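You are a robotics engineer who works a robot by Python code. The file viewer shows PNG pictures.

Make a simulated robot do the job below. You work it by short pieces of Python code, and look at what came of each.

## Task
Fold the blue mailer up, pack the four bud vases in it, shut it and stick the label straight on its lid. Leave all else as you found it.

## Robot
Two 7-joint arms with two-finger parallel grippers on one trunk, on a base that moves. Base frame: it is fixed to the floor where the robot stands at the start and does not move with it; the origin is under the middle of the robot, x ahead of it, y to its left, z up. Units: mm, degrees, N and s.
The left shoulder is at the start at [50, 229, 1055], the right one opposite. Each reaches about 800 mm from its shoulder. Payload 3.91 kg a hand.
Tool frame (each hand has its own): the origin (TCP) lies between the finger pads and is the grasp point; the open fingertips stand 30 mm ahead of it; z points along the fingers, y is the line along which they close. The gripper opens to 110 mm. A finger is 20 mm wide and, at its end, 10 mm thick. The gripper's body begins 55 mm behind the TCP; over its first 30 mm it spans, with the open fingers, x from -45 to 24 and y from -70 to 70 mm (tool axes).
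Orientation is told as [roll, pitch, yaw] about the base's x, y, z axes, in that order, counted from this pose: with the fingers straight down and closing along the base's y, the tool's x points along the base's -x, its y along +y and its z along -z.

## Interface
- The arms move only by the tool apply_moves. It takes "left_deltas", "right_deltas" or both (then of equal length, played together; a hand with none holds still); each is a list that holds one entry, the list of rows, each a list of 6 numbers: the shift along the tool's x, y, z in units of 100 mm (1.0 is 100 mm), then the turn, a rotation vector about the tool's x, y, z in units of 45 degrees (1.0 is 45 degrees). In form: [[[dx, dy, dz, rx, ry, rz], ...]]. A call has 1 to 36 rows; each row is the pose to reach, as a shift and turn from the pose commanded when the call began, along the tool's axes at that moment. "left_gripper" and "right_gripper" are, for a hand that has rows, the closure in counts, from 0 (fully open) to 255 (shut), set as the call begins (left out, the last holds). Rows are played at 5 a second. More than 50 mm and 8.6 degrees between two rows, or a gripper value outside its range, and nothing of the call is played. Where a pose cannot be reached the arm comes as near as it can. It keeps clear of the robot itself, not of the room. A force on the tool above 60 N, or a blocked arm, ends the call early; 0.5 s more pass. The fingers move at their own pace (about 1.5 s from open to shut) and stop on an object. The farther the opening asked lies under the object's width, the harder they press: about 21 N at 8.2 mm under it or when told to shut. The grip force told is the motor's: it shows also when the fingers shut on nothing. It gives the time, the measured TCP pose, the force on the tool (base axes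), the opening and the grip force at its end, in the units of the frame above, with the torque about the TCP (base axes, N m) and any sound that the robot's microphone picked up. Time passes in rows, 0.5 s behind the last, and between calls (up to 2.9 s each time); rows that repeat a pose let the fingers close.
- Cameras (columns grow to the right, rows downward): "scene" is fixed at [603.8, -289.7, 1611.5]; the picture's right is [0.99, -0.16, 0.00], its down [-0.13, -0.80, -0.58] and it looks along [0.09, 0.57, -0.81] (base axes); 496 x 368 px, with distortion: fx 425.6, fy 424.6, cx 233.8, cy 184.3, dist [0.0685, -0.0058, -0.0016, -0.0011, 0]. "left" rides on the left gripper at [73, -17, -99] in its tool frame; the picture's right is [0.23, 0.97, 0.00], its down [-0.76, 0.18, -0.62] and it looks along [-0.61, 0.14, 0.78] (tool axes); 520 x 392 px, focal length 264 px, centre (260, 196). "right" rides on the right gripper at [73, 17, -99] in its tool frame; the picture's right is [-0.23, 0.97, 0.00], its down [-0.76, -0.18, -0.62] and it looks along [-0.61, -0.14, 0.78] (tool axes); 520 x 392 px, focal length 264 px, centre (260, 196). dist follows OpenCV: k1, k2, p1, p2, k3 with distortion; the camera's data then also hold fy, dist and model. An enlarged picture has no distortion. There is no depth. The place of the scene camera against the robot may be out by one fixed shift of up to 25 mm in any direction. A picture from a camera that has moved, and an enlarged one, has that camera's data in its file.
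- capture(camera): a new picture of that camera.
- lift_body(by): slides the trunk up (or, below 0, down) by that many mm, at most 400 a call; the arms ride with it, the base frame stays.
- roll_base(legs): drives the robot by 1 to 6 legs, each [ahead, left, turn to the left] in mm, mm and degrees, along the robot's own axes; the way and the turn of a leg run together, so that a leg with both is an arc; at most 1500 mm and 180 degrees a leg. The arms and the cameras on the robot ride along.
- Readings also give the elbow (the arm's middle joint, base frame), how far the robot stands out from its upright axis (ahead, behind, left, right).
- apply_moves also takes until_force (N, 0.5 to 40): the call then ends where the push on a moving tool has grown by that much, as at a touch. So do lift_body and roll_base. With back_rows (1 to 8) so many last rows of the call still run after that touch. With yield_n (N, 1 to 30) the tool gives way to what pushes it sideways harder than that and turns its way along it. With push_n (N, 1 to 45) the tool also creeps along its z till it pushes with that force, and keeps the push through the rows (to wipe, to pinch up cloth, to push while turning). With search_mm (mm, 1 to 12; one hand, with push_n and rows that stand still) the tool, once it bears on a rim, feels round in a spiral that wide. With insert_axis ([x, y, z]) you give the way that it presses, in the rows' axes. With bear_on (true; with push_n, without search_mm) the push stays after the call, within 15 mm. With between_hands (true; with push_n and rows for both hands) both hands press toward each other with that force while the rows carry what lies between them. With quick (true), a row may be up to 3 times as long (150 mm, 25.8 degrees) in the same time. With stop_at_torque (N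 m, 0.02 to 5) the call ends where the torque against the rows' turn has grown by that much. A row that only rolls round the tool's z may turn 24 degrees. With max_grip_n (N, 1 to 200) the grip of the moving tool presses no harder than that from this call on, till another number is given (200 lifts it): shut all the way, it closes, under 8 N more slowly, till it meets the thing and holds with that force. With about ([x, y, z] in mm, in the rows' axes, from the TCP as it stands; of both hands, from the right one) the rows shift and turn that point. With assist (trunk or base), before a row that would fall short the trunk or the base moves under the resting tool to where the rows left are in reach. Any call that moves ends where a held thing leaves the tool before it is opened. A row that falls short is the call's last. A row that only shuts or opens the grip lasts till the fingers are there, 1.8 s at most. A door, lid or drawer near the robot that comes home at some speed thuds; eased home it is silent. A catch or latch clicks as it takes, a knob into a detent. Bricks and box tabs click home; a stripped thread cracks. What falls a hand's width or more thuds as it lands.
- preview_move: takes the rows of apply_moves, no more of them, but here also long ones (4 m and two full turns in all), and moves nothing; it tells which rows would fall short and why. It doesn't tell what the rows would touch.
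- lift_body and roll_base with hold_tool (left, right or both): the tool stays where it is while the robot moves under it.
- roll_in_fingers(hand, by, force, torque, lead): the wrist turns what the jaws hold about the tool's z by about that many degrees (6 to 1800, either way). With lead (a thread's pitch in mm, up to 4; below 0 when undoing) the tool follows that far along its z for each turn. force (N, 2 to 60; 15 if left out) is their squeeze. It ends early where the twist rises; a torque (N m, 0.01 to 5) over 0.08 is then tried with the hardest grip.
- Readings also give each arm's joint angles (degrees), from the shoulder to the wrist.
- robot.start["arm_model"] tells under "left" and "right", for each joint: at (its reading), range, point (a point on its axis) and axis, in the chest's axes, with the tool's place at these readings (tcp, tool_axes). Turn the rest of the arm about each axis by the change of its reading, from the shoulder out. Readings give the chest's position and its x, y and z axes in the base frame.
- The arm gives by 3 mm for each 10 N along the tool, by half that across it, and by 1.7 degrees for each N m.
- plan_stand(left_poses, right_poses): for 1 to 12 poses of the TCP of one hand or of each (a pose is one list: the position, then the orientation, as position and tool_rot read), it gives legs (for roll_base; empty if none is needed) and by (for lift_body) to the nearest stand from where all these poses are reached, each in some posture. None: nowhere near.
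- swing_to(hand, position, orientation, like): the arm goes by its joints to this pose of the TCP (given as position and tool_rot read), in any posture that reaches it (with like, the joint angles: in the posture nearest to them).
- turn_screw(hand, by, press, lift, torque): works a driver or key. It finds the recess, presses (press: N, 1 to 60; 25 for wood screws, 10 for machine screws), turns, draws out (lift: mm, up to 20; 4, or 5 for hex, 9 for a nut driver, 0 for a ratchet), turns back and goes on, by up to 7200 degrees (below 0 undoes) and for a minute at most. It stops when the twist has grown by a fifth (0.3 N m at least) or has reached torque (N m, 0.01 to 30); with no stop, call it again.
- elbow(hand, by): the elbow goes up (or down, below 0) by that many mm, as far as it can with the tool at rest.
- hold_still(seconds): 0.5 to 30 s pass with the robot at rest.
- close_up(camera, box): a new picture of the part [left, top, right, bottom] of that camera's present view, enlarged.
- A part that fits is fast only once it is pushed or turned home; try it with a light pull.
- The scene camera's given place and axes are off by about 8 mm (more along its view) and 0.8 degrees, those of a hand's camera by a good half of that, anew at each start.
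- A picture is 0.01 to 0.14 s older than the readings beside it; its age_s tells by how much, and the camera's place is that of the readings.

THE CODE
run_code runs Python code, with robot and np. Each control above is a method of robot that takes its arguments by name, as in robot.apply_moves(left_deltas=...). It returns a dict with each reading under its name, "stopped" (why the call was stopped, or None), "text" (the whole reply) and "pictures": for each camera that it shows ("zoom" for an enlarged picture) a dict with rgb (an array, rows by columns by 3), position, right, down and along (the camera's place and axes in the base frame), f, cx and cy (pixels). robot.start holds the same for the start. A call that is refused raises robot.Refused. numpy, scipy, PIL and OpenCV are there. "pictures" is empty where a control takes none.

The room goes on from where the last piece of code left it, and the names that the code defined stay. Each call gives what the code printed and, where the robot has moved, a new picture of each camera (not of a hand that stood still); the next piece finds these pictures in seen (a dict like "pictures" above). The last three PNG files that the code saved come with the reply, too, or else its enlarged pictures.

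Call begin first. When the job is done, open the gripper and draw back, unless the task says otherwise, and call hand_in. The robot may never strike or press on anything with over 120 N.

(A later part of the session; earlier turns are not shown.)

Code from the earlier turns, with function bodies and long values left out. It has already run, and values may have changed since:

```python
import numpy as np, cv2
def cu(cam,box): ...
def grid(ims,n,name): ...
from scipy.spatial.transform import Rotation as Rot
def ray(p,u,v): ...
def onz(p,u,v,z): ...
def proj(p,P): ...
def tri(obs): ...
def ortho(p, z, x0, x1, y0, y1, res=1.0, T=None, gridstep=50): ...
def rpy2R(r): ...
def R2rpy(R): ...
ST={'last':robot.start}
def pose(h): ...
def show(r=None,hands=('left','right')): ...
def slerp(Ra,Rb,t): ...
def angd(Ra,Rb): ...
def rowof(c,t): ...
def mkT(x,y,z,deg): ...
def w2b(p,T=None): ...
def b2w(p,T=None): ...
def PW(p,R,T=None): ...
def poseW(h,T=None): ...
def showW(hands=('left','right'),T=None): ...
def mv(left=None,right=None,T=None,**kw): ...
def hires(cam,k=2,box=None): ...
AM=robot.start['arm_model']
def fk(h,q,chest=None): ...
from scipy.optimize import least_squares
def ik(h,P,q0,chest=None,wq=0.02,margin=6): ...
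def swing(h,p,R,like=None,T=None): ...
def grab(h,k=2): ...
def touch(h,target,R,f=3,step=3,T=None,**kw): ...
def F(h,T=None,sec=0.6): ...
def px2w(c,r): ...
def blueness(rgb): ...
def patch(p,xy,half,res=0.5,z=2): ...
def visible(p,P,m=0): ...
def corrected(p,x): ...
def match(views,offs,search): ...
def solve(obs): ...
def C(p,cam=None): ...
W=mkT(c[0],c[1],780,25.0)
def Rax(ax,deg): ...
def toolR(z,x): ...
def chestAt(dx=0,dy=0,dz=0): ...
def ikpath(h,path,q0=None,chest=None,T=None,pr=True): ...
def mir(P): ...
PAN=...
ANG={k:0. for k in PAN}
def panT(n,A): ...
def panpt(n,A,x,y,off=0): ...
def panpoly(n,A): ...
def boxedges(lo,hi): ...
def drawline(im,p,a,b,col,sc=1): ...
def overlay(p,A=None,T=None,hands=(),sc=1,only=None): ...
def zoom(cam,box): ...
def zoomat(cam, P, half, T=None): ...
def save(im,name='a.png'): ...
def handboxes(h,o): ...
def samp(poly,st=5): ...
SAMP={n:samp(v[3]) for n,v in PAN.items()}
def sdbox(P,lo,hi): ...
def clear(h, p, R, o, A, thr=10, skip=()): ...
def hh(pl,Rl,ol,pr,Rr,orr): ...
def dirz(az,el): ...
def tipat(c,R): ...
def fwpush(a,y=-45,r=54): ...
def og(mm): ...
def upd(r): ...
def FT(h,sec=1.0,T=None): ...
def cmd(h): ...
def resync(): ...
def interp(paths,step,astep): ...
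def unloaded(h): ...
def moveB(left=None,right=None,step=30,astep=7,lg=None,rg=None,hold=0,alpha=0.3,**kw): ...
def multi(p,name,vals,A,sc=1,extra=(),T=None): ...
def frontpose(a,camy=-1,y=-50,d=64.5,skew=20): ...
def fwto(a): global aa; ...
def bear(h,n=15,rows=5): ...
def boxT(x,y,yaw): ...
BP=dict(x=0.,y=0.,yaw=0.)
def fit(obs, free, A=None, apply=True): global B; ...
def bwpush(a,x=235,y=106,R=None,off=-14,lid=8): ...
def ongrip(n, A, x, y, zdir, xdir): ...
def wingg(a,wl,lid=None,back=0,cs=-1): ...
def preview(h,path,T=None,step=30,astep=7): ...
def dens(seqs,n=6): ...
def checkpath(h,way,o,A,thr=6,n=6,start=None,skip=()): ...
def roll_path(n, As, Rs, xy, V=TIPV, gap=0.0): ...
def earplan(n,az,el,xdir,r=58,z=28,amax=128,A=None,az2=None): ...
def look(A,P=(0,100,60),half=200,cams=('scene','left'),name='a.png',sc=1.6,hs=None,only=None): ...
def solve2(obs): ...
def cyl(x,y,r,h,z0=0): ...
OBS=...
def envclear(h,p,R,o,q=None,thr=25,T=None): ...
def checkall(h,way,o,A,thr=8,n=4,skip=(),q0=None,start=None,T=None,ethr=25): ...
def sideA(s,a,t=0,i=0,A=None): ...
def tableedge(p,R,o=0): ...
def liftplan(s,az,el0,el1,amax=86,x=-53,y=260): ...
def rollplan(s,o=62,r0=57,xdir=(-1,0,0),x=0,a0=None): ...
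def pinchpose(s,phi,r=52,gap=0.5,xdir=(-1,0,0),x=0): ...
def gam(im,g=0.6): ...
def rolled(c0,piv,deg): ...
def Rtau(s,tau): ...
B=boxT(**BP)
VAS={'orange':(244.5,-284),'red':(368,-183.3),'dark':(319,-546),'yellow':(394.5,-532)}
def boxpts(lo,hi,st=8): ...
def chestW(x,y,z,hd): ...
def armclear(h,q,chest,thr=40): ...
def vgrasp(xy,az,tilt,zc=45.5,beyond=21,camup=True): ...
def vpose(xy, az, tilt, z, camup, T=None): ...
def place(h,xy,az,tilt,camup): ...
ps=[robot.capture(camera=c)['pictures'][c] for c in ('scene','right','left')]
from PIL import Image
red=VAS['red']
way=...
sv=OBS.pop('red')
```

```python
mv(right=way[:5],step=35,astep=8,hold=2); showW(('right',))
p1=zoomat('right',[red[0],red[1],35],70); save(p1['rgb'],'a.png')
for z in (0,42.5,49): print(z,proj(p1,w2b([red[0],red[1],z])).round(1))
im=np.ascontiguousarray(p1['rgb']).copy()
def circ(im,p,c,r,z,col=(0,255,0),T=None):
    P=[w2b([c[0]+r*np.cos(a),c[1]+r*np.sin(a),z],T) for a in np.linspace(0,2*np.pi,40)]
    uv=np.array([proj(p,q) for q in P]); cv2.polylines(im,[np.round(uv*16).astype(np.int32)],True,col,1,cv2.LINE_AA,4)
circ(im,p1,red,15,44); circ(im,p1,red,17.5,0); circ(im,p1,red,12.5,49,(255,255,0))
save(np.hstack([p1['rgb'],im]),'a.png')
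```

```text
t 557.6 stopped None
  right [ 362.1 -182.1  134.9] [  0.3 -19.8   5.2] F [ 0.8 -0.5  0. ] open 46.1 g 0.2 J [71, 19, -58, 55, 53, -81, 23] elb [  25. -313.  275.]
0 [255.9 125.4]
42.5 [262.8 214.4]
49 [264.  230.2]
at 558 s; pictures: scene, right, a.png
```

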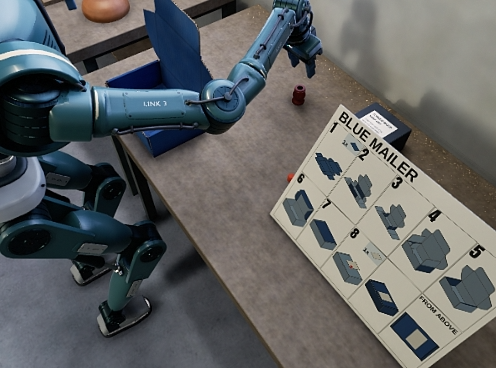

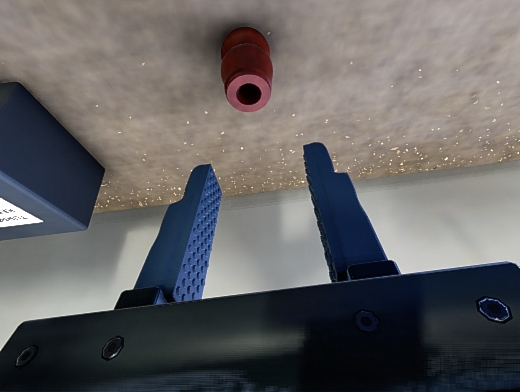

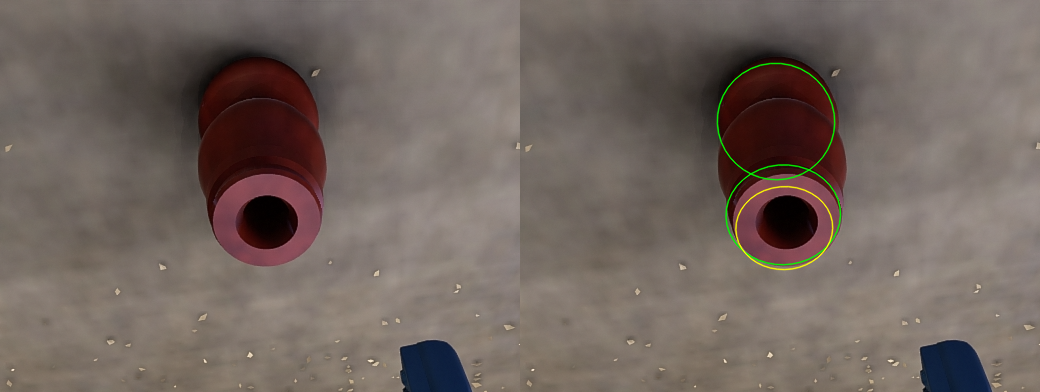

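```python
for z in (46,49): print(b2w(onz(p1,267,221,780+z)).round(1))
print(b2w(onz(p1,258,116,780+2)).round(1))
red=(366.5,-184.0)
mv(right=[vpose(red,5,20,25,False)],step=15,rg=og(48))
mv(right=[vpose(red,5,20,0,False)],step=5,hold=2,until_force=4); showW(('right',))
p1=zoomat('right',[red[0],red[1],35],70); save(p1['rgb'],'a.png')
```

```text
[ 367.6 -182.3   46. ]
[ 365.4 -182.1   49. ]
[ 364.2 -182.1    2. ]
t 560.4 stopped None
  right [ 359.8 -183.6   65.2] [  0.2 -19.8   5.2] F [-0.3 -0.2  0. ] open 48.2 g 0.1 J [66, 19, -61, 51, 52, -73, 23] elb [  21. -309.  248.]
at 560 s; pictures: scene, right, a.png
```

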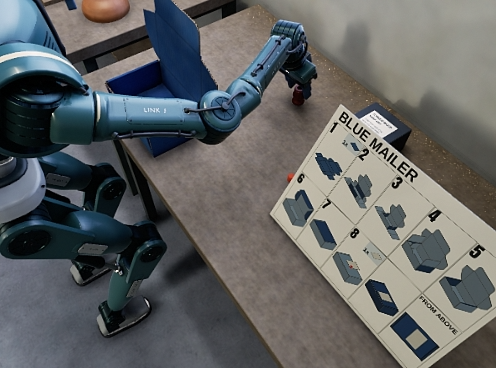

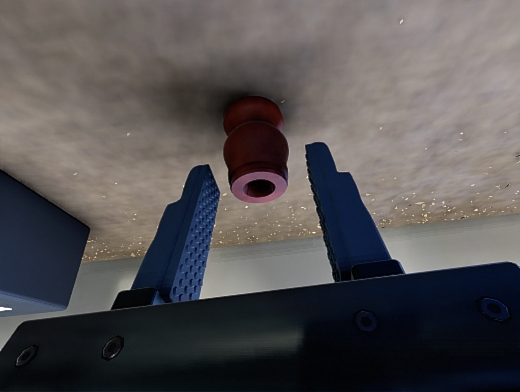

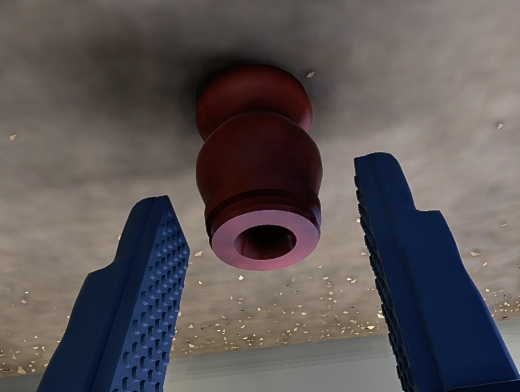

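```python
print(b2w(onz(p1,265,241,780+48)).round(1))
pp,R=poseW('right'); print('in tool',(R.T@(b2w(onz(p1,265,241,780+48))-pp)).round(1))
pp,R=b2w(cmd('right')[0]),W[:3,:3].T@cmd('right')[1]
mv(right=[(pp,R)],rg=255,hold=7,max_grip_n=10); showW(('right',))
mv(right=[(pp+[0,0,30],R)],step=8,hold=2); showW(('right',))
p1=zoomat('right',[red[0],red[1],60],70); save(p1['rgb'],'a.png')
```

```text
[ 368.8 -184.1   48. ]
in tool [-2.6 -1.4 19.2]
t 563.6 stopped None
  right [ 360.  -184.1   65.3] [ -0.  -20.1   5.2] F [ 0.2 -0.2  0. ] open 31.2 g 9.4 J [66, 19, -61, 52, 52, -73, 23] elb [  20. -314.  250.]
t 564.9 stopped None
  right [ 358.4 -185.8   94.1] [ -0.  -20.1   5.2] F [0.1 0.9 0.4] open 31.2 g 10.1 J [68, 20, -60, 55, 53, -76, 24] elb [  20. -317.  257.]
at 565 s; pictures: scene, right, a.png
```

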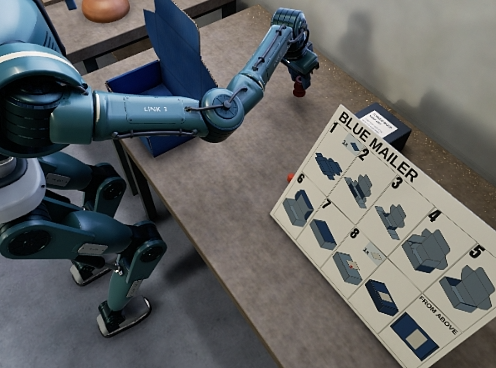

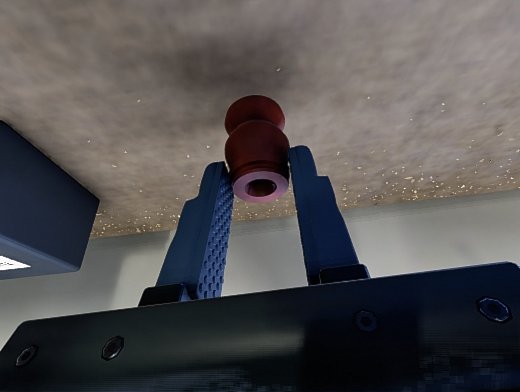

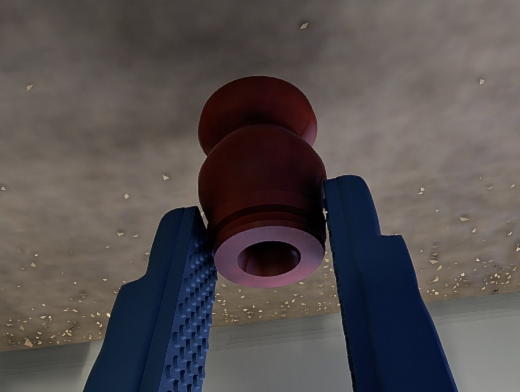

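```python
del OBS['red']
way=[vpose((340,-205),5,20,80,False),vpose((200,-300),15,20,105,False),vpose((50,-290),50,20,105,False),vpose((10,-200),80,20,105,False),vpose((1,-66),90,20,105,False,B),vpose((1,-66),90,20,14,False,B),vpose((1,-66),90,20,2,False,B)]
w=checkall('right',way,46,ANG,thr=25,T=W)
if min(list(w.values())+[99])>10:
    mv(right=way[:5],step=28,astep=6,hold=1); showW(('right',),T=B)
```

```text
right worst {'body:lid': 11.2, 'body:tuck': 18.1, 'body:wr': 11.1, 'fin+:tr': 18.2, 'fin-:tr': 18.2, 'fin+:ir': 18.2, 'fin-:ir': 18.2, 'fin-:ebr': 22.7, 'fin+:efr': 22.6, 'fin+:sr': 24.3, 'fin-:sr': 24.3} ik err 0.0 qmin [ 48.  22. -69.  58.  53. -90. -20.] qmax [ 69.  88. -48. 137.  91. -70.  28.]
t 570.6 stopped None
  right [  2.1 -73.9 169.4] [ -0.1 -20.1  90. ] F [ 1.4  1.1 -0.1] open 31.2 g 9.7 J [58, 42, -58, 131, 81, -92, -9] elb [ -64. -412.  242.]
at 571 s; pictures: scene, right
```

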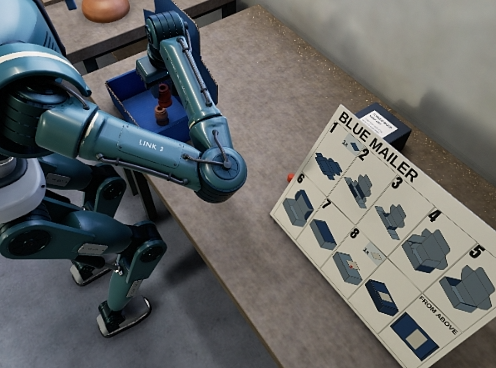

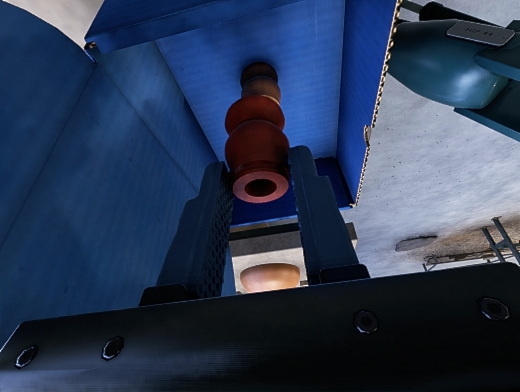

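```python
place('right',(1,-67),90,20,False); showW(('right',),T=B)
p1=zoomat('right',[1,-45,30],110,T=B); save(p1['rgb'],'a.png')
```

```text
!! stopped in row 10 (right hand): the force on the tool changed by as much as was asked; the commanded pose now lies on the row's line, as far along as the tool got
t 575.1 stopped stopped in row 10 (right hand): the force on the tool changed by as much as was asked; the commanded pose now lies on the row's line, as far along as the tool got
  right [  1.  -74.8  67.3] [ -0.1 -20.2  90. ] F [ 0.9 -0.4  0.5] open 31.2 g 9.6 J [46, 44, -66, 127, 66, -81, -17] elb [-100. -417.  202.]
foot z 2.2
t 578.7 stopped None
  right [ -4.7 -74.8 142.5] [ -0.1 -20.2  89.9] F [-0.1  0.7  0.6] open 46.4 g 0.2 J [54, 43, -60, 132, 77, -90, -10] elb [ -78. -417.  227.]
at 579 s; pictures: scene, right, a.png
```

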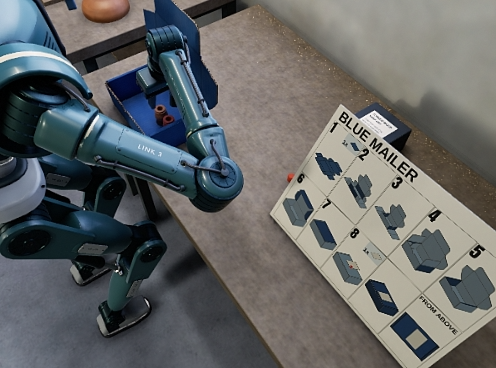

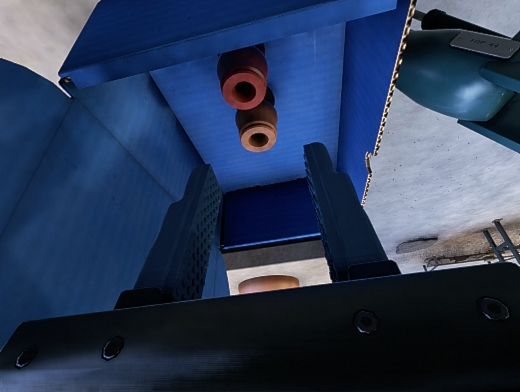

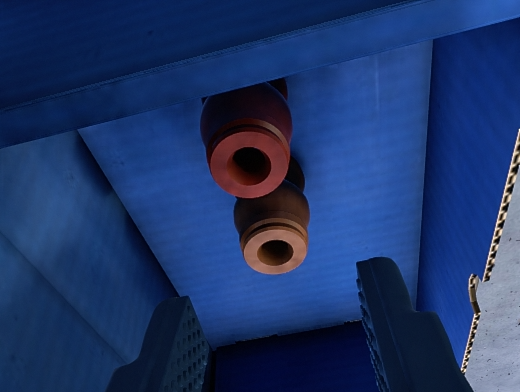

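```python
print(robot.start['text'][:2500])
print({k:(v.min(0).round(0).tolist(),v.max(0).round(0).tolist()) for k,v in OBS.items()})
r=ST['last']; print(b2w(r['chest position']).round(1), r['chest axes'])
for h in ('left','right'):
    print(h,AM[h]['range']); print(b2w(fk(h,r[h+'_joint angles'])[2]).round(0))
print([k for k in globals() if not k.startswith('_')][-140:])
```

```text
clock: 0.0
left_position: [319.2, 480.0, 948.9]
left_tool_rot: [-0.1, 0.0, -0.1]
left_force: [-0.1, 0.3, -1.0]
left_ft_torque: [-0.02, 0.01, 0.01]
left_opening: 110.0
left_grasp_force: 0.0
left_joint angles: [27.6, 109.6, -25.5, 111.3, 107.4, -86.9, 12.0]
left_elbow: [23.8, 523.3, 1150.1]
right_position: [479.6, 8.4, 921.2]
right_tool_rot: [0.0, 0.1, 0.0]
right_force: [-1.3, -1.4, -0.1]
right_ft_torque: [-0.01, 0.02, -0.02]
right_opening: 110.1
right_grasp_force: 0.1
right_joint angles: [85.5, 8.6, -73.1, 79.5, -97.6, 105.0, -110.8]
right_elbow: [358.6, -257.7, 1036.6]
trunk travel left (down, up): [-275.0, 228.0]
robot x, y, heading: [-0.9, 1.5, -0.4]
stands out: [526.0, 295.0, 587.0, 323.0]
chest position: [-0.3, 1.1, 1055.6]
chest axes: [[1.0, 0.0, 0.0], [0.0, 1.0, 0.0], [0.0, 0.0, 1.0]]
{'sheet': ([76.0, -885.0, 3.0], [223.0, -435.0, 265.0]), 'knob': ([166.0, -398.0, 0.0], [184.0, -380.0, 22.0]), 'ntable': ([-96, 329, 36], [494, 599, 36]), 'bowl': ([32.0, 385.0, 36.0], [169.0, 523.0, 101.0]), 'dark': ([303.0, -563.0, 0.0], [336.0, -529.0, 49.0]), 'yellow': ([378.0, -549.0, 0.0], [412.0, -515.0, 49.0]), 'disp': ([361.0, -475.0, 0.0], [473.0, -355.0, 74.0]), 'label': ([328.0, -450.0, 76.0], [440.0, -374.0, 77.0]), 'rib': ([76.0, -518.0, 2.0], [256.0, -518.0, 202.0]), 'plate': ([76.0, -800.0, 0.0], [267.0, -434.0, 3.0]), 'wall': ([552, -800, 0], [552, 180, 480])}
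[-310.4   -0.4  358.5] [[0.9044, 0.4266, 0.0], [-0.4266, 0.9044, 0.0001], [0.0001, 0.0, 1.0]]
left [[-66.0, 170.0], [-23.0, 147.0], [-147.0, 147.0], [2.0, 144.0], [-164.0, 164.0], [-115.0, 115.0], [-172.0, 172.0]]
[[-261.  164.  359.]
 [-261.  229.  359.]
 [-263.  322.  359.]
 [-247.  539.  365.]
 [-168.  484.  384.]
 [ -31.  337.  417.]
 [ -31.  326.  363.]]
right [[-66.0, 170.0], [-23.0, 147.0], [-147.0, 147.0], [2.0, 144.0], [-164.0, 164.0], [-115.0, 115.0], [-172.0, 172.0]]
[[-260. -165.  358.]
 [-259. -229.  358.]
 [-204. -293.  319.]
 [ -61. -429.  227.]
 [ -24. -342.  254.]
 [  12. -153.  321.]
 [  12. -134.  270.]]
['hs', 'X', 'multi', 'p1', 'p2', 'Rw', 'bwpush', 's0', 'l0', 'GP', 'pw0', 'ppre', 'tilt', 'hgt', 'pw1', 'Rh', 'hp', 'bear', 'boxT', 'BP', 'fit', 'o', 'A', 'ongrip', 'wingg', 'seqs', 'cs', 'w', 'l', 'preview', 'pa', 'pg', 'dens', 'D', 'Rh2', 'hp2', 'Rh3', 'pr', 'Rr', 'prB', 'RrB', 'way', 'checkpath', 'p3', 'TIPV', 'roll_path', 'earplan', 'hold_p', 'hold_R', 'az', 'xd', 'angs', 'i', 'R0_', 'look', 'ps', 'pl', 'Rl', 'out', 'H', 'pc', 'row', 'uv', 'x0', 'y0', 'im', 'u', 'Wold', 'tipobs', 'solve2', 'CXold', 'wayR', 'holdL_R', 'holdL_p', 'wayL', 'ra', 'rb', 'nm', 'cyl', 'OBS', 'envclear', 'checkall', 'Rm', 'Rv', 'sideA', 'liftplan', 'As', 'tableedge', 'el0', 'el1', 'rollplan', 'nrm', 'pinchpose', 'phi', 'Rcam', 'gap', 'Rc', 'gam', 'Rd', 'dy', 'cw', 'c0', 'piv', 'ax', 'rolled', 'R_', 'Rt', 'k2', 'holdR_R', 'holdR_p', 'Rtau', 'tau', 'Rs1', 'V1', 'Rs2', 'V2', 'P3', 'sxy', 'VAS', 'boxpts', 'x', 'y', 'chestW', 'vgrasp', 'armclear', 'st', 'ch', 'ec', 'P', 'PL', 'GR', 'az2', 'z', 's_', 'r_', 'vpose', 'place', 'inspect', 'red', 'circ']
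at 579 s; pictures: none, as the robot has not moved
```

```python
ps_=zoom('scene',[0,110,250,350]); pr_=zoom('right',[300,0,520,166])
def grid(im,step=50):
    im=np.ascontiguousarray(im).copy()
    for x in range(0,im.shape[1],step): cv2.line(im,(x,0),(x,6),(255,255,0),1); cv2.putText(im,str(x),(x+2,16),0,0.35,(255,255,0),1)
    for y in range(0,im.shape[0],step): cv2.line(im,(0,y),(6,y),(255,255,0),1); cv2.putText(im,str(y),(8,y+4),0,0.35,(255,255,0),1)
    return im
print(ps_['rgb'].shape,pr_['rgb'].shape)
im=cv2.resize(np.ascontiguousarray(ps_['rgb']),None,fx=2,fy=2,interpolation=cv2.INTER_CUBIC)
# draw rings of radius 200 round the robot's axis at table height, and the axis itself
for z,col in ((0,(255,255,0)),(-780,(0,255,0))):
    P=[w2b([-310+200*np.cos(a),200*np.sin(a),z]) for a in np.linspace(0,2*np.pi,40)]
    for i in range(39): drawline(im,ps_,P[i],P[i+1],col,2)
drawline(im,ps_,w2b([-310,0,-780]),w2b([-310,0,300]),(255,0,255),2)
save(im,'a.png'); save(pr_['rgb'],'b.png')
print(ST['last']['text'])
```

```text
(369, 496, 3) (392, 520, 3)
clock: 578.7
left_position: [353.6, 832.1, 1011.1]
left_tool_rot: [-11.1, -3.2, 8.7]
left_force: [-0.3, -0.5, -0.6]
left_ft_torque: [0.0, 0.02, 0.02]
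left_opening: 109.5
left_grasp_force: 0.0
left_joint angles: [61.1, 90.8, -47.2, 136.9, 108.5, -90.8, 31.0]
left_elbow: [55.0, 957.1, 1143.3]
right_position: [556.4, 499.2, 922.5]
right_tool_rot: [-0.1, -20.2, 114.8]
right_force: [-0.4, 0.6, 0.6]
right_ft_torque: [-0.05, 0.01, -0.01]
right_opening: 46.4
right_grasp_force: 0.2
right_joint angles: [54.0, 43.4, -59.6, 132.0, 76.7, -89.5, -10.2]
right_elbow: [633.8, 157.8, 1007.4]
right joints allow a turn about the tool's z of: [190.0, -160.0]
trunk travel left (down, up): [-359.0, 144.0]
robot x, y, heading: [230.7, 443.2, 25.5]
stands out: [379.0, 295.0, 602.0, 499.0]
chest position: [227.3, 441.7, 1138.5]
chest axes: [[0.9044, 0.4266, 0.0], [-0.4266, 0.9044, 0.0001], [0.0001, 0.0, 1.0]]
at 579 s; pictures: a.png, b.png
```

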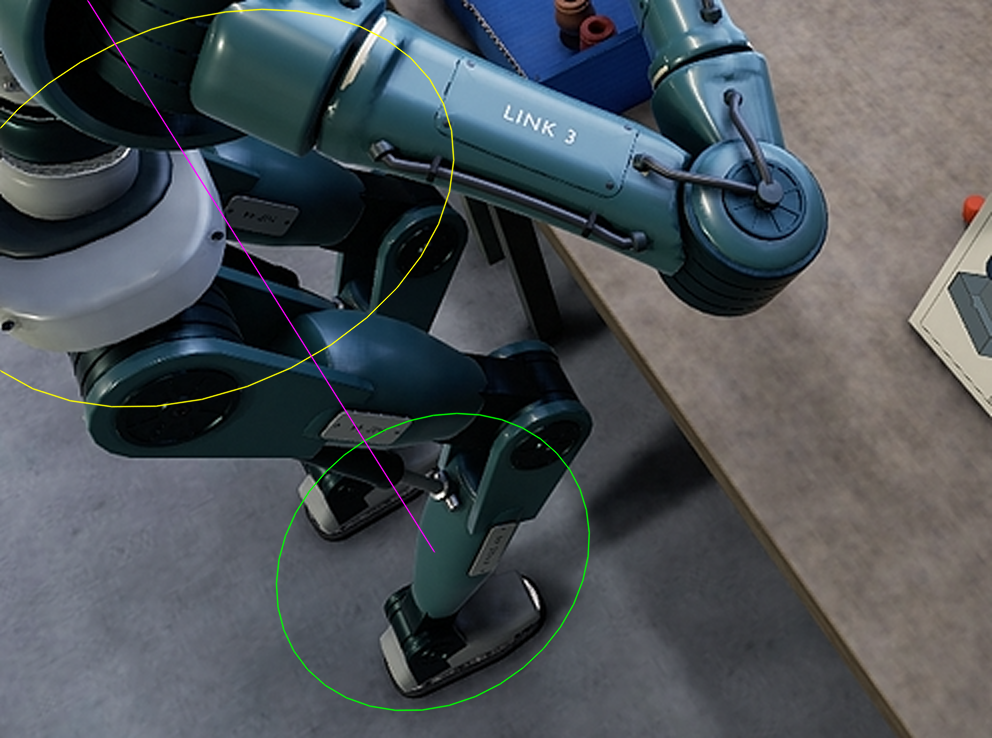

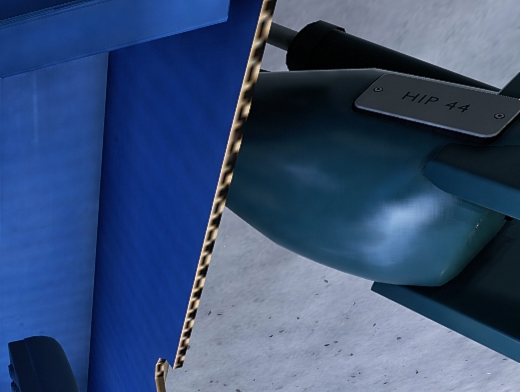

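```python
def swivel(h,q,ch):
    pts=b2w(fk(h,q,ch)[2]); s,e,w=pts[1],pts[3],pts[5]; u=(w-s)/np.linalg.norm(w-s)
    up=np.array([0,0,1.])-u*u[2]; up/=np.linalg.norm(up); v=e-s-u*((e-s)@u); side=np.cross(u,up)
    return np.degrees(np.arctan2(v@side,v@up))
def iksw(h,P,q0,ch,sw,margin=5):
    rg=np.array(AM[h]['range']); lo=rg[:,0]+margin; hi=rg[:,1]-margin
    q0=np.clip(np.array(q0,float),lo+.1,hi-.1)
    def f(q):
        p,R,_=fk(h,q,ch)
        return np.r_[p-P[0],np.degrees(Rot.from_matrix(R.T@P[1]).as_rotvec())*4,0.5*((swivel(h,q,ch)-sw+180)%360-180)]
    s=least_squares(f,q0,bounds=(lo,hi),max_nfev=80)
    return s.x,np.linalg.norm(s.fun[:6])
print('swivel now',swivel('right',ST['last']['right_joint angles'],chestAt()))
import time; t0=time.time()
for hd in (10,25,40):
  for cz in (400,495):
    off=Rax('z',hd)@np.array([50,-229,0])
    for sy in (-400,-520):
      ch=chestW(-280,sy-off[1],cz,hd); s=''
      for nm in ('dark','yellow'):
        for tl in (0,):
          pp,R=vpose(VAS[nm],0,tl,0,False); q=[90,30,-90,70,60,-80,20]
          for sw in (80,60,40,20):
            q,e=iksw('right',PW(pp,R),q,ch,sw); c=armclear('right',q,ch,99)
            s+=' %s sw%d:%s'%(nm[0],swivel('right',q,ch),('%.0f'%min(c.get('fore:sheet',99),c.get('upper:sheet',99))) if e<1 else 'X')
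      print(hd,cz,sy,round(-280+off[0]),s)
print(time.time()-t0)
```

```text
swivel now 114.50667263334304
10 400 -400 -191  d sw80:-25 d sw60:-12 d sw45:-4 d sw45:X y sw80:X y sw60:X y sw40:X y sw34:X
10 400 -520 -191  d sw80:-21 d sw60:-5 d sw45:4 d sw45:4 y sw80:-11 y sw59:-2 y sw40:6 y sw37:5
10 495 -400 -191  d sw79:-13 d sw60:-4 d sw40:4 d sw36:5 y sw80:X y sw60:X y sw40:X y sw31:X
10 495 -520 -191  d sw79:-9 d sw60:2 d sw40:11 d sw39:11 y sw80:X y sw60:X y sw40:X y sw34:X
25 400 -400 -138  d sw79:-22 d sw59:-4 d sw57:X d sw57:X y sw79:-4 y sw59:17 y sw45:29 y sw44:X
25 400 -520 -138  d sw79:-16 d sw59:5 d sw54:9 d sw54:X y sw80:2 y sw59:27 y sw45:40 y sw45:X
25 495 -400 -138  d sw79:-10 d sw59:5 d sw40:16 d sw40:X y sw79:17 y sw60:28 y sw40:37 y sw29:40
25 495 -520 -138  d sw79:-3 d sw59:13 d sw43:22 d sw43:22 y sw80:23 y sw60:38 y sw40:50 y sw35:52
40 400 -400 -94  d sw79:-20 d sw59:2 d sw40:17 d sw19:27 y sw80:1 y sw60:29 y sw59:X y sw58:X
40 400 -520 -94  d sw80:-11 d sw68:4 d sw68:X d sw67:X y sw79:10 y sw60:43 y sw55:X y sw55:X
40 495 -400 -94  d sw80:-7 d sw60:10 d sw46:20 d sw45:X y sw79:24 y sw59:45 y sw39:61 y sw34:X
40 495 -520 -94  d sw79:2 d sw59:21 d sw47:28 d sw47:X y sw80:33 y sw60:56 y sw39:73 y sw39:X
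11.164769411087036
at 579 s; pictures: none, as the robot has not moved
```

```python
def boxcloud(A):
    return np.vstack([b2w(w2b(w2b(SAMP[n],panT(n,A)),B)) for n in PAN])[::3]
OBS['box']=boxcloud(ANG); print(OBS['box'].shape)
print('swivels seen', [round(swivel('right',q,chestAt())) for q in ([66,19,-61,51,52,-73,23],[58,33,-65,128,73,-92,-4])], round(swivel('left',ST['last']['left_joint angles'],chestAt())))
def handclear(h,pp,R,o,skip=()):
    res={}
    for n,P in OBS.items():
        if n in skip: continue
        Q=(P-pp)@R
        for k,(lo,hi) in handboxes(h,o).items():
            res[k+':'+n]=float(sdbox(Q,lo,hi).min())
    k=min(res,key=res.get); return k,round(res[k],1)
for nm in ('dark','yellow'):
    sk=(nm,'box','wall') if nm=='dark' else (nm,'dark','box')
    for cu in (True,False):
        print(nm,'camup',cu)
        for tl in (10,18,25,33):
            print('  tilt',tl,[ (az,)+handclear('left',*vpose(VAS[nm],az,tl,0,cu),46,sk) for az in (-130,-110,-90,-70,-50)])
```

```text
(3558, 3)
swivels seen [118, 116] -95
dark camup True
  tilt 10 [(-130, 'fin-:yellow', 31.3), (-110, 'fin-:yellow', 22.0), (-90, 'fin-:yellow', 22.0), (-70, 'wrist:sheet', 19.3), (-50, 'wrist:sheet', 2.3)]
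  tilt 18 [(-130, 'fin-:yellow', 29.2), (-110, 'fin-:yellow', 20.5), (-90, 'fin-:yellow', 21.8), (-70, 'wrist:sheet', 7.5), (-50, 'wrist:sheet', -9.2)]
  tilt 25 [(-130, 'block:disp', 23.0), (-110, 'fin-:yellow', 19.1), (-90, 'fin-:yellow', 21.5), (-70, 'wrist:sheet', 2.3), (-50, 'wrist:sheet', -15.2)]
  tilt 33 [(-130, 'block:disp', 11.1), (-110, 'block:disp', 11.1), (-90, 'block:disp', 15.1), (-70, 'wrist:sheet', 3.2), (-50, 'wrist:sheet', -20.6)]
dark camup False
  tilt 10 [(-130, 'fin+:yellow', 31.3), (-110, 'fin+:yellow', 22.0), (-90, 'fin+:yellow', 22.0), (-70, 'wrist:sheet', 19.3), (-50, 'wrist:sheet', 2.3)]
  tilt 18 [(-130, 'fin+:yellow', 29.2), (-110, 'fin+:yellow', 20.5), (-90, 'fin+:yellow', 21.8), (-70, 'wrist:sheet', 7.5), (-50, 'wrist:sheet', -9.2)]
  tilt 25 [(-130, 'cam:label', 23.9), (-110, 'fin+:yellow', 19.1), (-90, 'fin+:yellow', 21.5), (-70, 'wrist:sheet', 2.3), (-50, 'wrist:sheet', -15.2)]
  tilt 33 [(-130, 'cam:label', 3.9), (-110, 'cam:label', 3.9), (-90, 'cam:label', 6.7), (-70, 'wrist:sheet', 3.2), (-50, 'wrist:sheet', -20.6)]
yellow camup True
  tilt 10 [(-130, 'fin+:disp', 19.6), (-110, 'fin+:disp', 28.2), (-90, 'block:disp', 39.5), (-70, 'fin-:disp', 27.9), (-50, 'fin-:disp', 19.9)]
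  tilt 18 [(-130, 'fin+:disp', 15.7), (-110, 'fin+:disp', 22.6), (-90, 'block:disp', 30.8), (-70, 'fin-:disp', 22.7), (-50, 'fin-:disp', 15.4)]
  tilt 25 [(-130, 'fin+:disp', 11.4), (-110, 'fin+:disp', 17.2), (-90, 'block:label', 20.4), (-70, 'fin-:disp', 17.5), (-50, 'fin-:disp', 11.9)]
  tilt 33 [(-130, 'fin+:disp', 6.8), (-110, 'block:label', 8.1), (-90, 'block:label', 8.1), (-70, 'block:label', 8.1), (-50, 'fin-:disp', 6.1)]
yellow camup False
  tilt 10 [(-130, 'fin-:disp', 19.6), (-110, 'fin-:disp', 28.2), (-90, 'fin+:disp', 39.7), (-70, 'fin+:disp', 27.9), (-50, 'fin+:disp', 19.9)]
  tilt 18 [(-130, 'fin-:disp', 15.7), (-110, 'fin-:disp', 22.6), (-90, 'fin+:disp', 33.5), (-70, 'fin+:disp', 22.7), (-50, 'fin+:disp', 15.4)]
  tilt 25 [(-130, 'fin-:disp', 11.4), (-110, 'fin-:disp', 17.2), (-90, 'cam:label', 24.0), (-70, 'fin+:disp', 17.5), (-50, 'fin+:disp', 11.9)]
  tilt 33 [(-130, 'fin-:disp', 6.8), (-110, 'cam:label', 3.9), (-90, 'cam:label', 4.1), (-70, 'cam:label', 3.9), (-50, 'fin+:disp', 6.1)]
at 579 s; pictures: none, as the robot has not moved
```

```python
def armpts(S,Wr,sw,l1,l2):
    u=Wr-S; d=np.linalg.norm(u); u=u/d
    if d>l1+l2-8: return None
    a=(l1**2-l2**2+d*d)/(2*d); r=np.sqrt(l1*l1-a*a); up=np.array([0,0,1.])-u*u[2]; up/=np.linalg.norm(up); side=np.cross(u,up)
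    return S+a*u+r*(np.cos(np.radians(sw))*up+np.sin(np.radians(sw))*side)
pts=b2w(fk('left',ST['last']['left_joint angles'])[2]); l1=np.linalg.norm(pts[3]-pts[1]); l2=np.linalg.norm(pts[5]-pts[3]); lw=np.linalg.norm(pts[5]-poseW('left')[0]); print(l1,l2,lw)
def segd(P,a,b):
    t=np.clip((P-a)@(b-a)/((b-a)@(b-a)),0,1); return np.linalg.norm(P-a-t[:,None]*(b-a),axis=1).min()
res=[]
for hd in (-25,-45):
  off=Rax('z',hd)@np.array([50,229,0])
  for cz in (380,440,495):
    for sy in (-150,-200,-250,-300,-350):
      S=np.array([-290+off[0],sy,cz]); row=[]
      for nm,opts in (('dark',[(az,tl) for az in (-130,-110,-95) for tl in (12,18,25)]),('yellow',[(az,tl) for az in (-100,-85,-70) for tl in (12,18,24)])):
        best=(-99,)
        for az,tl in opts:
          pp,R=vpose(VAS[nm],az,tl,0,True); Wr=pp-lw*R[:,2]; c=[]
          for sw in (-85,-105,-125):
            E=armpts(S,Wr,sw,l1,l2)
            if E is None: c=[(-99,-99)]; break
            c.append((segd(OBS['sheet'],E,Wr)-48,min(segd(OBS['box'],E,Wr)-48,segd(OBS['box'],S,E)-65)))
          c=np.array(c).min(0); sc=min(c[0],c[1]-15)
          if sc>best[0]: best=(round(sc),az,tl,round(c[0]),round(c[1]),round(np.linalg.norm(Wr-S)))
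        row.append(best)
      print(hd,cz,sy,row)
```

```text
310.6835459845254 300.64724178610135 189.3762040860091
-25 380 -150 [(-2, -95, 25, 18, 13, 583), (-99,)]
-25 380 -200 [(13, -110, 25, 23, 28, 580), (21, -70, 24, 32, 36, 588)]
-25 380 -250 [(11, -130, 25, 11, 67, 590), (36, -85, 24, 36, 51, 587)]
-25 380 -300 [(12, -130, 25, 12, 63, 572), (34, -85, 24, 34, 49, 572)]
-25 380 -350 [(16, -110, 25, 16, 31, 530), (27, -85, 24, 27, 56, 562)]
-25 440 -150 [(6, -95, 25, 6, 66, 601), (-99,)]
-25 440 -200 [(12, -95, 25, 12, 40, 577), (-99,)]
-25 440 -250 [(12, -110, 25, 12, 59, 578), (21, -70, 24, 21, 69, 587)]
-25 440 -300 [(10, -110, 25, 10, 55, 562), (20, -85, 24, 20, 91, 590)]
-25 440 -350 [(4, -110, 25, 4, 61, 549), (13, -85, 24, 13, 93, 580)]
-25 495 -150 [(-99,), (-99,)]
-25 495 -200 [(0, -95, 25, 0, 97, 598), (-99,)]
-25 495 -250 [(2, -95, 25, 2, 78, 579), (-99,)]
-25 495 -300 [(-1, -95, 25, -1, 75, 563), (8, -70, 24, 8, 116, 593)]
-25 495 -350 [(-6, -95, 25, -6, 80, 551), (3, -85, 24, 3, 151, 601)]
-45 380 -150 [(22, -130, 25, 39, 37, 590), (32, -100, 24, 62, 47, 600)]
-45 380 -200 [(15, -130, 18, 29, 30, 558), (37, -100, 12, 37, 58, 587)]
-45 380 -250 [(16, -130, 12, 16, 33, 528), (39, -100, 12, 41, 54, 564)]
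-45 380 -300 [(17, -130, 18, 27, 32, 512), (38, -100, 12, 38, 57, 545)]
-45 380 -350 [(21, -130, 18, 21, 38, 495), (37, -100, 18, 44, 52, 530)]
-45 440 -150 [(25, -110, 25, 35, 40, 578), (45, -85, 24, 53, 60, 599)]
-45 440 -200 [(33, -130, 25, 33, 68, 582), (56, -100, 24, 56, 80, 595)]
-45 440 -250 [(33, -130, 25, 33, 58, 560), (53, -100, 24, 57, 68, 576)]
-45 440 -300 [(29, -130, 25, 29, 54, 542), (50, -100, 24, 52, 65, 561)]
-45 440 -350 [(22, -130, 25, 22, 55, 528), (43, -100, 24, 43, 67, 550)]
-45 495 -150 [(23, -110, 25, 23, 84, 600), (-99,)]
-45 495 -200 [(28, -110, 25, 28, 71, 576), (46, -85, 24, 46, 98, 597)]
-45 495 -250 [(26, -110, 25, 26, 60, 555), (46, -85, 24, 46, 85, 578)]
-45 495 -300 [(21, -110, 25, 21, 55, 538), (41, -100, 24, 41, 107, 583)]
-45 495 -350 [(14, -110, 25, 14, 58, 525), (32, -100, 24, 32, 107, 573)]
at 579 s; pictures: none, as the robot has not moved
```

```python
hd=-45; off=Rax('z',hd)@np.array([50,229,0]); AX=(-290,-250-off[1]); print(AX)
ch=chestW(AX[0],AX[1],440,hd)
qn=ST['last']['left_joint angles']
for cu in (True,False):
  for q0 in (qn,[67,60,-69,55,-89,65,-51]):
    print('camup',cu,'from',np.round(q0))
    q=q0
    for nm,(xy,az,tl,z) in (('hov',((250,-330),-110,22,200)),('d+',(VAS['dark'],-120,22,100)),('d',(VAS['dark'],-120,22,0)),('park',((260,-290),-100,22,0)),('y',(VAS['yellow'],-95,20,0)),('park2',((350,-230),-90,20,0))):
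        pp,R=vpose(xy,az,tl,z,cu); q,e=iksw('left',PW(pp,R),q,ch,-105)
        print('   ',nm,q.round(0).astype(int),round(e,1),round(swivel('left',q,ch)),armclear('left',q,ch,60),handclear('left',pp,R,46,('dark',) if nm[0]=='d' else ('yellow','dark')))
```

```text
(-290, np.float64(-376.572113832392))
camup True from [ 61.  91. -47. 137. 108. -91.  31.]
    hov [ 146  105 -136  113   99  -89  129] 0.0 -105 {'fore:box': 30.0, 'upper:box': 18.0} ('tip-:sheet', 100.2)
    d+ [ 61  51 -61  73  90 -78 120] 0.0 -105 {} ('body:sheet', 46.3)
    d [ 52  45 -60  62  87 -70 112] 0.0 -105 {'fore:sheet': 37.9} ('fin-:yellow', 23.1)
    park [ 106   96 -142  102  103  -41  119] 3.7 -66 {'fore:box': 35.9} ('fin-:label', 80.5)
    y [ 56  43 -60  49  84 -65 128] 0.0 -105 {'fore:sheet': 59.4} ('block:label', 27.1)
    park2 [-19  61  17  80  82 -73 114] 0.0 -105 {'fore:box': -45.8, 'upper:box': -28.7} ('tip-:disp', 113.6)
camup True from [ 67  60 -69  55 -89  65 -51]
    hov [ 146  105 -136  113  -81   89  -51] 0.0 -105 {'fore:box': 30.0, 'upper:box': 18.0} ('tip-:sheet', 100.2)
    d+ [ 61  51 -61  73 -90  78 -60] 0.0 -105 {} ('body:sheet', 46.3)
    d [ 52  45 -60  62 -93  70 -68] 0.0 -105 {'fore:sheet': 37.8} ('fin-:yellow', 23.1)
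    park [ 106   96 -142  102  -77   41  -61] 3.7 -66 {'fore:box': 35.9} ('fin-:label', 80.5)
    y [ 56  43 -60  49 -96  65 -52] 0.0 -105 {'fore:sheet': 59.3} ('block:label', 27.1)
    park2 [-19  61  17  80 -98  73 -66] 0.0 -105 {'fore:box': -45.8, 'upper:box': -28.7} ('tip-:disp', 113.6)
camup False from [ 61.  91. -47. 137. 108. -91.  31.]
    hov [ 146  105 -136  113   99  -89  -51] 0.0 -105 {'fore:box': 30.0, 'upper:box': 18.0} ('tip+:sheet', 100.2)
    d+ [ 61  51 -61  73  90 -78 -60] 0.0 -105 {} ('body:sheet', 46.3)
    d [ 52  45 -60  62  87 -70 -68] 0.0 -105 {'fore:sheet': 37.8} ('fin+:yellow', 23.1)
    park [ 106   96 -142  102  103  -41  -61] 3.7 -66 {'fore:box': 35.8} ('fin+:label', 80.5)
    y [ 56  43 -60  49  84 -65 -52] 0.0 -105 {'fore:sheet': 59.3} ('fin-:disp', 28.8)
    park2 [-19  61  17  80  82 -73 -66] 0.0 -105 {'fore:box': -45.8, 'upper:box': -28.6} ('tip+:disp', 113.6)
camup False from [ 67  60 -69  55 -89  65 -51]
    hov [ 146  105 -136  113  -81   89  129] 0.0 -105 {'fore:box': 30.0, 'upper:box': 18.0} ('tip+:sheet', 100.2)
    d+ [ 61  51 -61  73 -90  78 120] 0.0 -105 {} ('body:sheet', 46.3)
    d [ 52  45 -60  62 -93  70 112] 0.0 -105 {'fore:sheet': 37.7} ('fin+:yellow', 23.1)
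    park [ 106   96 -142  102  -77   41  120] 3.7 -66 {'fore:box': 35.8} ('fin+:label', 80.5)
    y [ 56  43 -60  49 -96  65 128] 0.0 -105 {'fore:sheet': 59.2} ('fin-:disp', 28.8)
    park2 [-19  61  17  80 -98  73 114] 0.0 -105 {'fore:box': -45.8, 'upper:box': -28.6} ('tip+:disp', 113.6)
at 579 s; pictures: none, as the robot has not moved
```

```python
wayR=[vpose((10,-200),80,20,120,False),((-40,-300,200),rpy2R([0,-10,50])),((-70,-340,220),rpy2R([0,0,10]))]
sv=OBS.pop('box'); checkall('right',wayR,46,ANG,thr=25,T=W); OBS['box']=sv
mv(right=wayR,step=35,astep=8,hold=1)
mv(left=[((20,300,300),rpy2R([0,-10,-50]))],step=30,astep=7,hold=1,lg=og(48))
r=upd(robot.lift_body(by=100)); resync(); showW()
print(b2w(r['chest position']).round(1), r['stands out'])
ps_=zoom('scene',[0,110,250,350])
im=cv2.resize(np.ascontiguousarray(ps_['rgb']),None,fx=2,fy=2,interpolation=cv2.INTER_CUBIC)
# grid in the vertical plane y=-180 (W)
for z in (0,-100,-200,-300,-400):
    drawline(im,ps_,w2b([-510,-180,z]),w2b([-110,-180,z]),(255,255,0) if z else (255,0,0),2)
for x in (-510,-410,-310,-210,-110): drawline(im,ps_,w2b([x,-180,100]),w2b([x,-180,-780]),(255,255,0) if x!=-310 else (255,0,255),2)
save(im,'a.png')
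for uv in ((400,695),(545,610),(385,650),(520,575)): pass
```

```text
right worst {'body:lid': 23.7, 'body:wr': 23.7} ik err 12.4 qmin [ 51.  50. -56. 135.  80. -91. -19.] qmax [ 53. 103. -43. 142. 105. -81.  33.]
  !! right hand out of reach, approached as far as the arm can: row 8 (row 8: joint 4 at its end (1 is at the shoulder); short by 9.0 mm and 3.0 degrees)
Traceback (most recent call last):
  File "code124", line 3, in <module>
    mv(right=wayR,step=35,astep=8,hold=1)
    ~~^^^^^^^^^^^^^^^^^^^^^^^^^^^^^^^^^^^
  File "code9", line 23, in mv
    return moveB(f(left),f(right),**kw)
  File "code30", line 39, in moveB
    if short: raise RuntimeError('fell short')
              ^^^^^^^^^^^^^^^^^^^^^^^^^^^^^^^^
RuntimeError: fell short
at 581 s; pictures: scene, right
```

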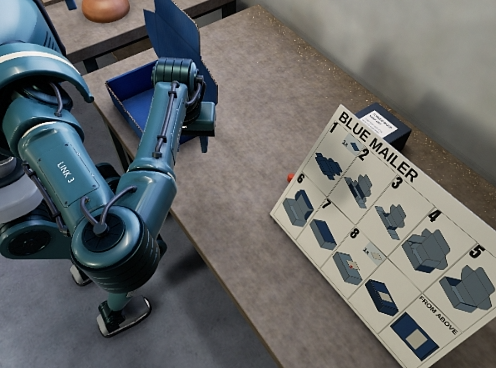

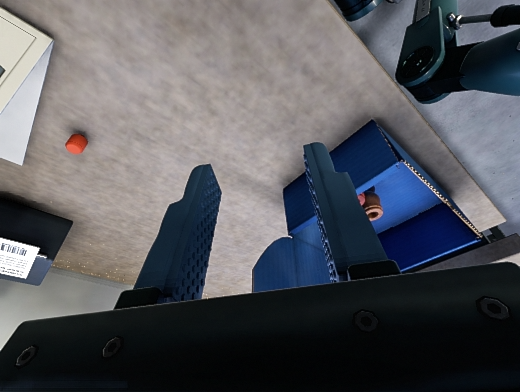

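```python
showW(('right',))
mv(right=[((-30,-340,200),rpy2R([0,-5,30])),((-50,-390,190),rpy2R([0,0,0]))],step=30,astep=7,hold=1)
mv(left=[((20,300,300),rpy2R([0,-10,-50]))],step=30,astep=7,hold=1,lg=og(48))
r=upd(robot.lift_body(by=100)); resync(); showW()
print(b2w(r['chest position']).round(1), r['stands out'])
ps_=zoom('scene',[0,110,250,350])
im=cv2.resize(np.ascontiguousarray(ps_['rgb']),None,fx=2,fy=2,interpolation=cv2.INTER_CUBIC)
for z in (0,-100,-200,-300,-400):
    drawline(im,ps_,w2b([-510,-180,z]),w2b([-110,-180,z]),(255,255,0) if z else (255,0,0),2)
for x in (-510,-410,-310,-210,-110): drawline(im,ps_,w2b([x,-180,100]),w2b([x,-180,-780]),(255,255,0) if x!=-310 else (255,0,255),2)
save(im,'a.png')
```

```text
t 580.7 stopped None
  right [ -35.2 -293.   202.6] [  0.4 -10.5  52.4] F [ 0.1 -0.4 -0.6] open 46.4 g 0.0 J [49, 96, -42, 144, 98, -80, -3] elb [-262. -536.  383.]
t 586.4 stopped None
  left [ 20.3 297.4 399.8] [ -0.   -9.7 -50. ] F [ 0.8  0.1 -0.5] open 47.9 g 0.0 J [74, 75, -42, 127, 107, -108, 4] elb [-171.  526.  438.]
  right [ -47.2 -389.7  287.9] [ 0.1 -0.1  0.3] F [-0.2 -0.9  0.5] open 46.4 g 0.1 J [46, 109, -48, 136, 99, -80, 31] elb [-313. -527.  524.]
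[-309.3    0.7  453. ] [384.0, 295.0, 594.0, 595.0]
Traceback (most recent call last):
  File "code125", line 6, in <module>
    ps_=zoom('scene',[0,110,250,350])
  File "code21", line 54, in zoom
    p=cu(cam,[int(x) for x in box]); p['cam']=cam; return C(p)
TypeError: 'bool' object is not callable
at 586 s; pictures: scene, right, left
```

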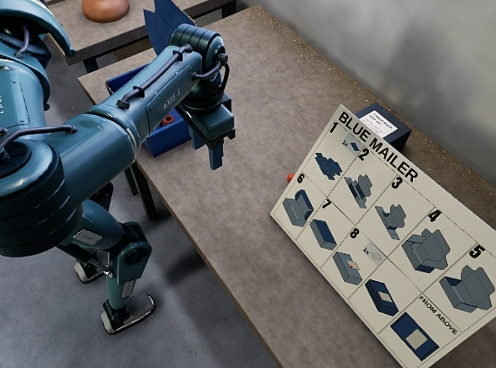

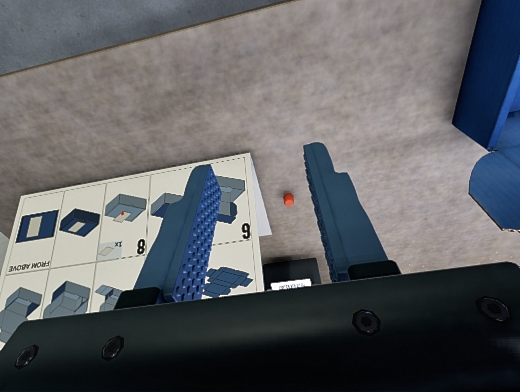

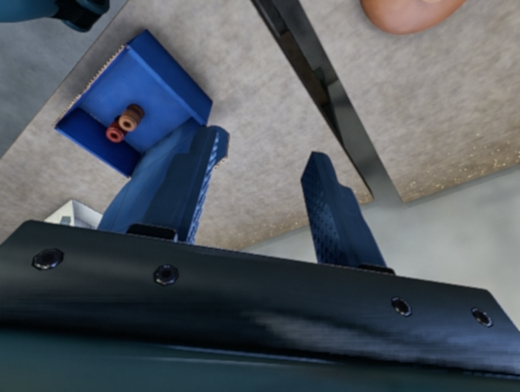

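```python
def cu(cam,box): return robot.close_up(camera=cam,box=box)['pictures']['zoom']
import types
used=set()
for k,v in list(globals().items()):
    if isinstance(v,types.FunctionType) and v.__code__.co_filename.startswith('code'):
        def names(co):
            s_=set(co.co_names)
            for cc in co.co_consts:
                if isinstance(cc,types.CodeType): s_|=names(cc)
            return s_
        used|={n for n in names(v.__code__) if n in globals()}
print({n:type(globals()[n]).__name__ for n in sorted(used) if not isinstance(globals()[n],types.FunctionType)})
print(sorted(n for n in used if isinstance(globals()[n],types.FunctionType)))
ps_=zoom('scene',[0,110,250,350])
im=cv2.resize(np.ascontiguousarray(ps_['rgb']),None,fx=2,fy=2,interpolation=cv2.INTER_CUBIC)
for z in (0,-100,-200,-300,-400):
    drawline(im,ps_,w2b([-510,-180,z]),w2b([-110,-180,z]),(255,255,0) if z else (255,0,0),2)
for x in (-510,-410,-310,-210,-110): drawline(im,ps_,w2b([x,-180,100]),w2b([x,-180,-780]),(255,255,0) if x!=-310 else (255,0,255),2)
save(im,'a.png')
```

```text
{'AM': 'dict', 'ANG': 'dict', 'B': 'ndarray', 'BP': 'dict', 'CAL': 'list', 'CMD': 'dict', 'CX': 'dict', 'GP': 'dict', 'HF': 'ndarray', 'HS0': 'dict', 'HX': 'float', 'Image': 'module', 'LM': 'ndarray', 'LM2': 'ndarray', 'NORMAL': 'set', 'OBS': 'dict', 'OCC': 'dict', 'PAN': 'dict', 'R0': 'ndarray', 'Rot': 'type', 'Rp': 'ndarray', 'Rw': 'ndarray', 'SAMP': 'dict', 'ST': 'dict', 'W': 'ndarray', 'Wold': 'ndarray', 'aa': 'int', 'ax': 'ndarray', 'cv2': 'module', 'np': 'module', 'r_': 'int', 'robot': 'Robot', 'tipobs': 'list', 'views': 'list', 'x': 'float'}
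['C', 'FT', 'PW', 'R2rpy', 'Rax', 'angd', 'b2w', 'blueness', 'boxT', 'boxedges', 'clear', 'cmd', 'corrected', 'cu', 'dens', 'dirz', 'drawline', 'envclear', 'fk', 'frontpose', 'handboxes', 'hires', 'ik', 'interp', 'least_squares', 'mkT', 'moveB', 'mv', 'og', 'ongrip', 'ortho', 'overlay', 'panT', 'panpoly', 'panpt', 'patch', 'pose', 'poseW', 'proj', 'ray', 'roll_path', 'rowof', 'rpy2R', 'save', 'sdbox', 'showW', 'sideA', 'slerp', 'solve', 'swivel', 'tipat', 'toolR', 'unloaded', 'upd', 'vgrasp', 'visible', 'vpose', 'w2b', 'zoom', 'zoomat']
at 586 s; pictures: a.png
```

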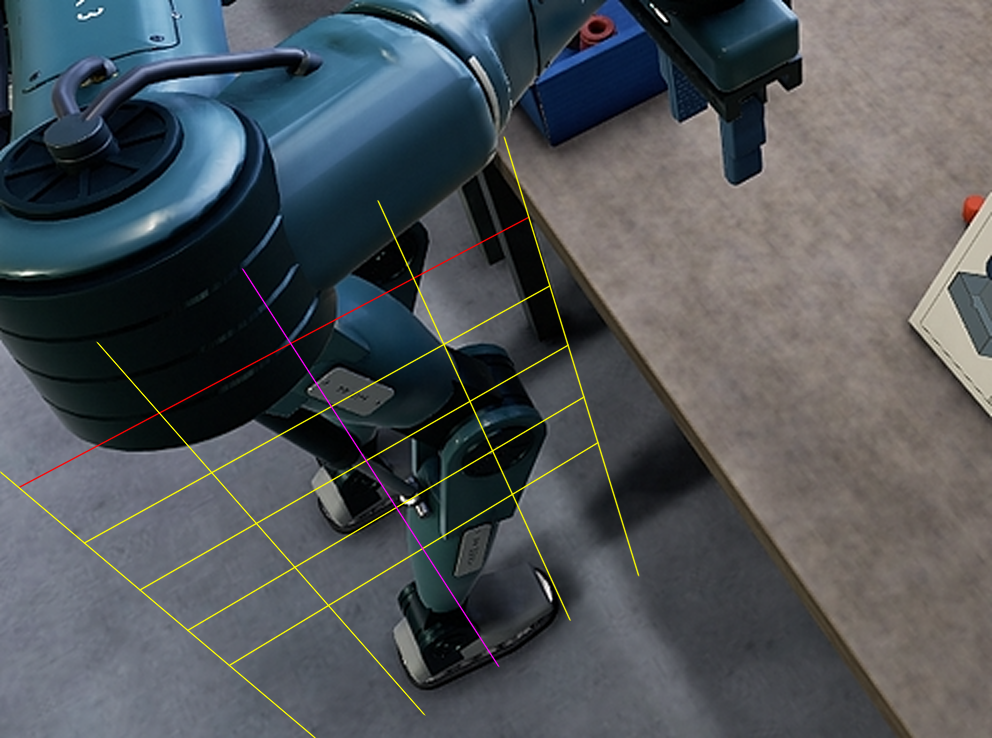

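```python
tg=[((-60,-420,290),rpy2R([0,-10,-45])),((-120,-520,300),rpy2R([0,-25,-95]))]
ikpath('right',tg)
mv(right=tg,step=30,astep=8,hold=2); showW(('right',))
```

```text
[ -60 -420  290] [ 48 118 -53 138  93 -73  72] err 9.1 elb [-348. -509.  550.] wr [ -75. -405.  479.]
   [-120 -520  300] [ 48 130 -62 138  79 -76 114] err 0.0 elb [-390. -477.  583.] wr [-113. -440.  472.]
t 589.6 stopped None
  right [-121.  -518.9  299.6] [ -0.1 -25.2 -95. ] F [ 0.3  0.7 -0.2] open 46.4 g 0.1 J [44, 131, -60, 138, 80, -74, 116] elb [-384. -471.  599.]
at 590 s; pictures: scene, right
```

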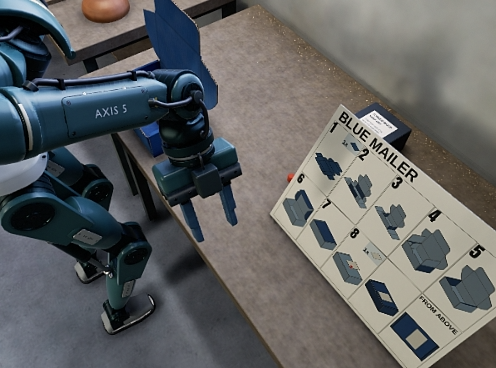

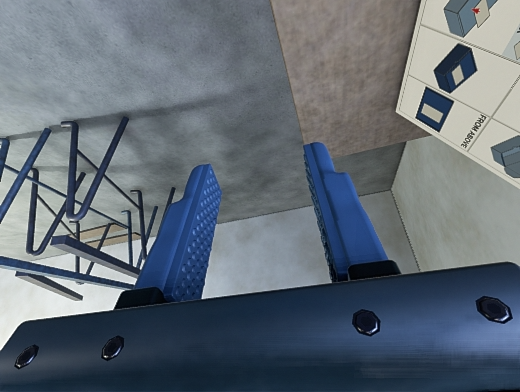

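```python
p=robot.capture(camera='right')['pictures']['right']; p['cam']='right'; p=C(p)
for uv in ((126,118),(49,129),(68,124),(174,187),(0,140),(134,192),(32,170)): print(uv,b2w(onz(p,uv[0],uv[1],0)).round(0))
print('table end',b2w(onz(p,330,158,780)).round(0),b2w(onz(p,430,136,780)).round(0))
z_=zoom('right',[0,80,260,276]); save(z_['rgb'][::-1,::-1],'a.png')
```

```text
(126, 118) [-1047. -1294.  -780.]
(49, 129) [-1492. -1205.  -780.]
(68, 124) [-1366. -1213.  -780.]
(174, 187) [-1247. -2070.  -780.]
(0, 140) [-1818. -1169.  -780.]
(134, 192) [-1582. -2000.  -780.]
(32, 170) [-1962. -1455.  -780.]
table end [ -55. -966.    0.] [ 162. -974.    0.]
at 590 s; pictures: a.png
```

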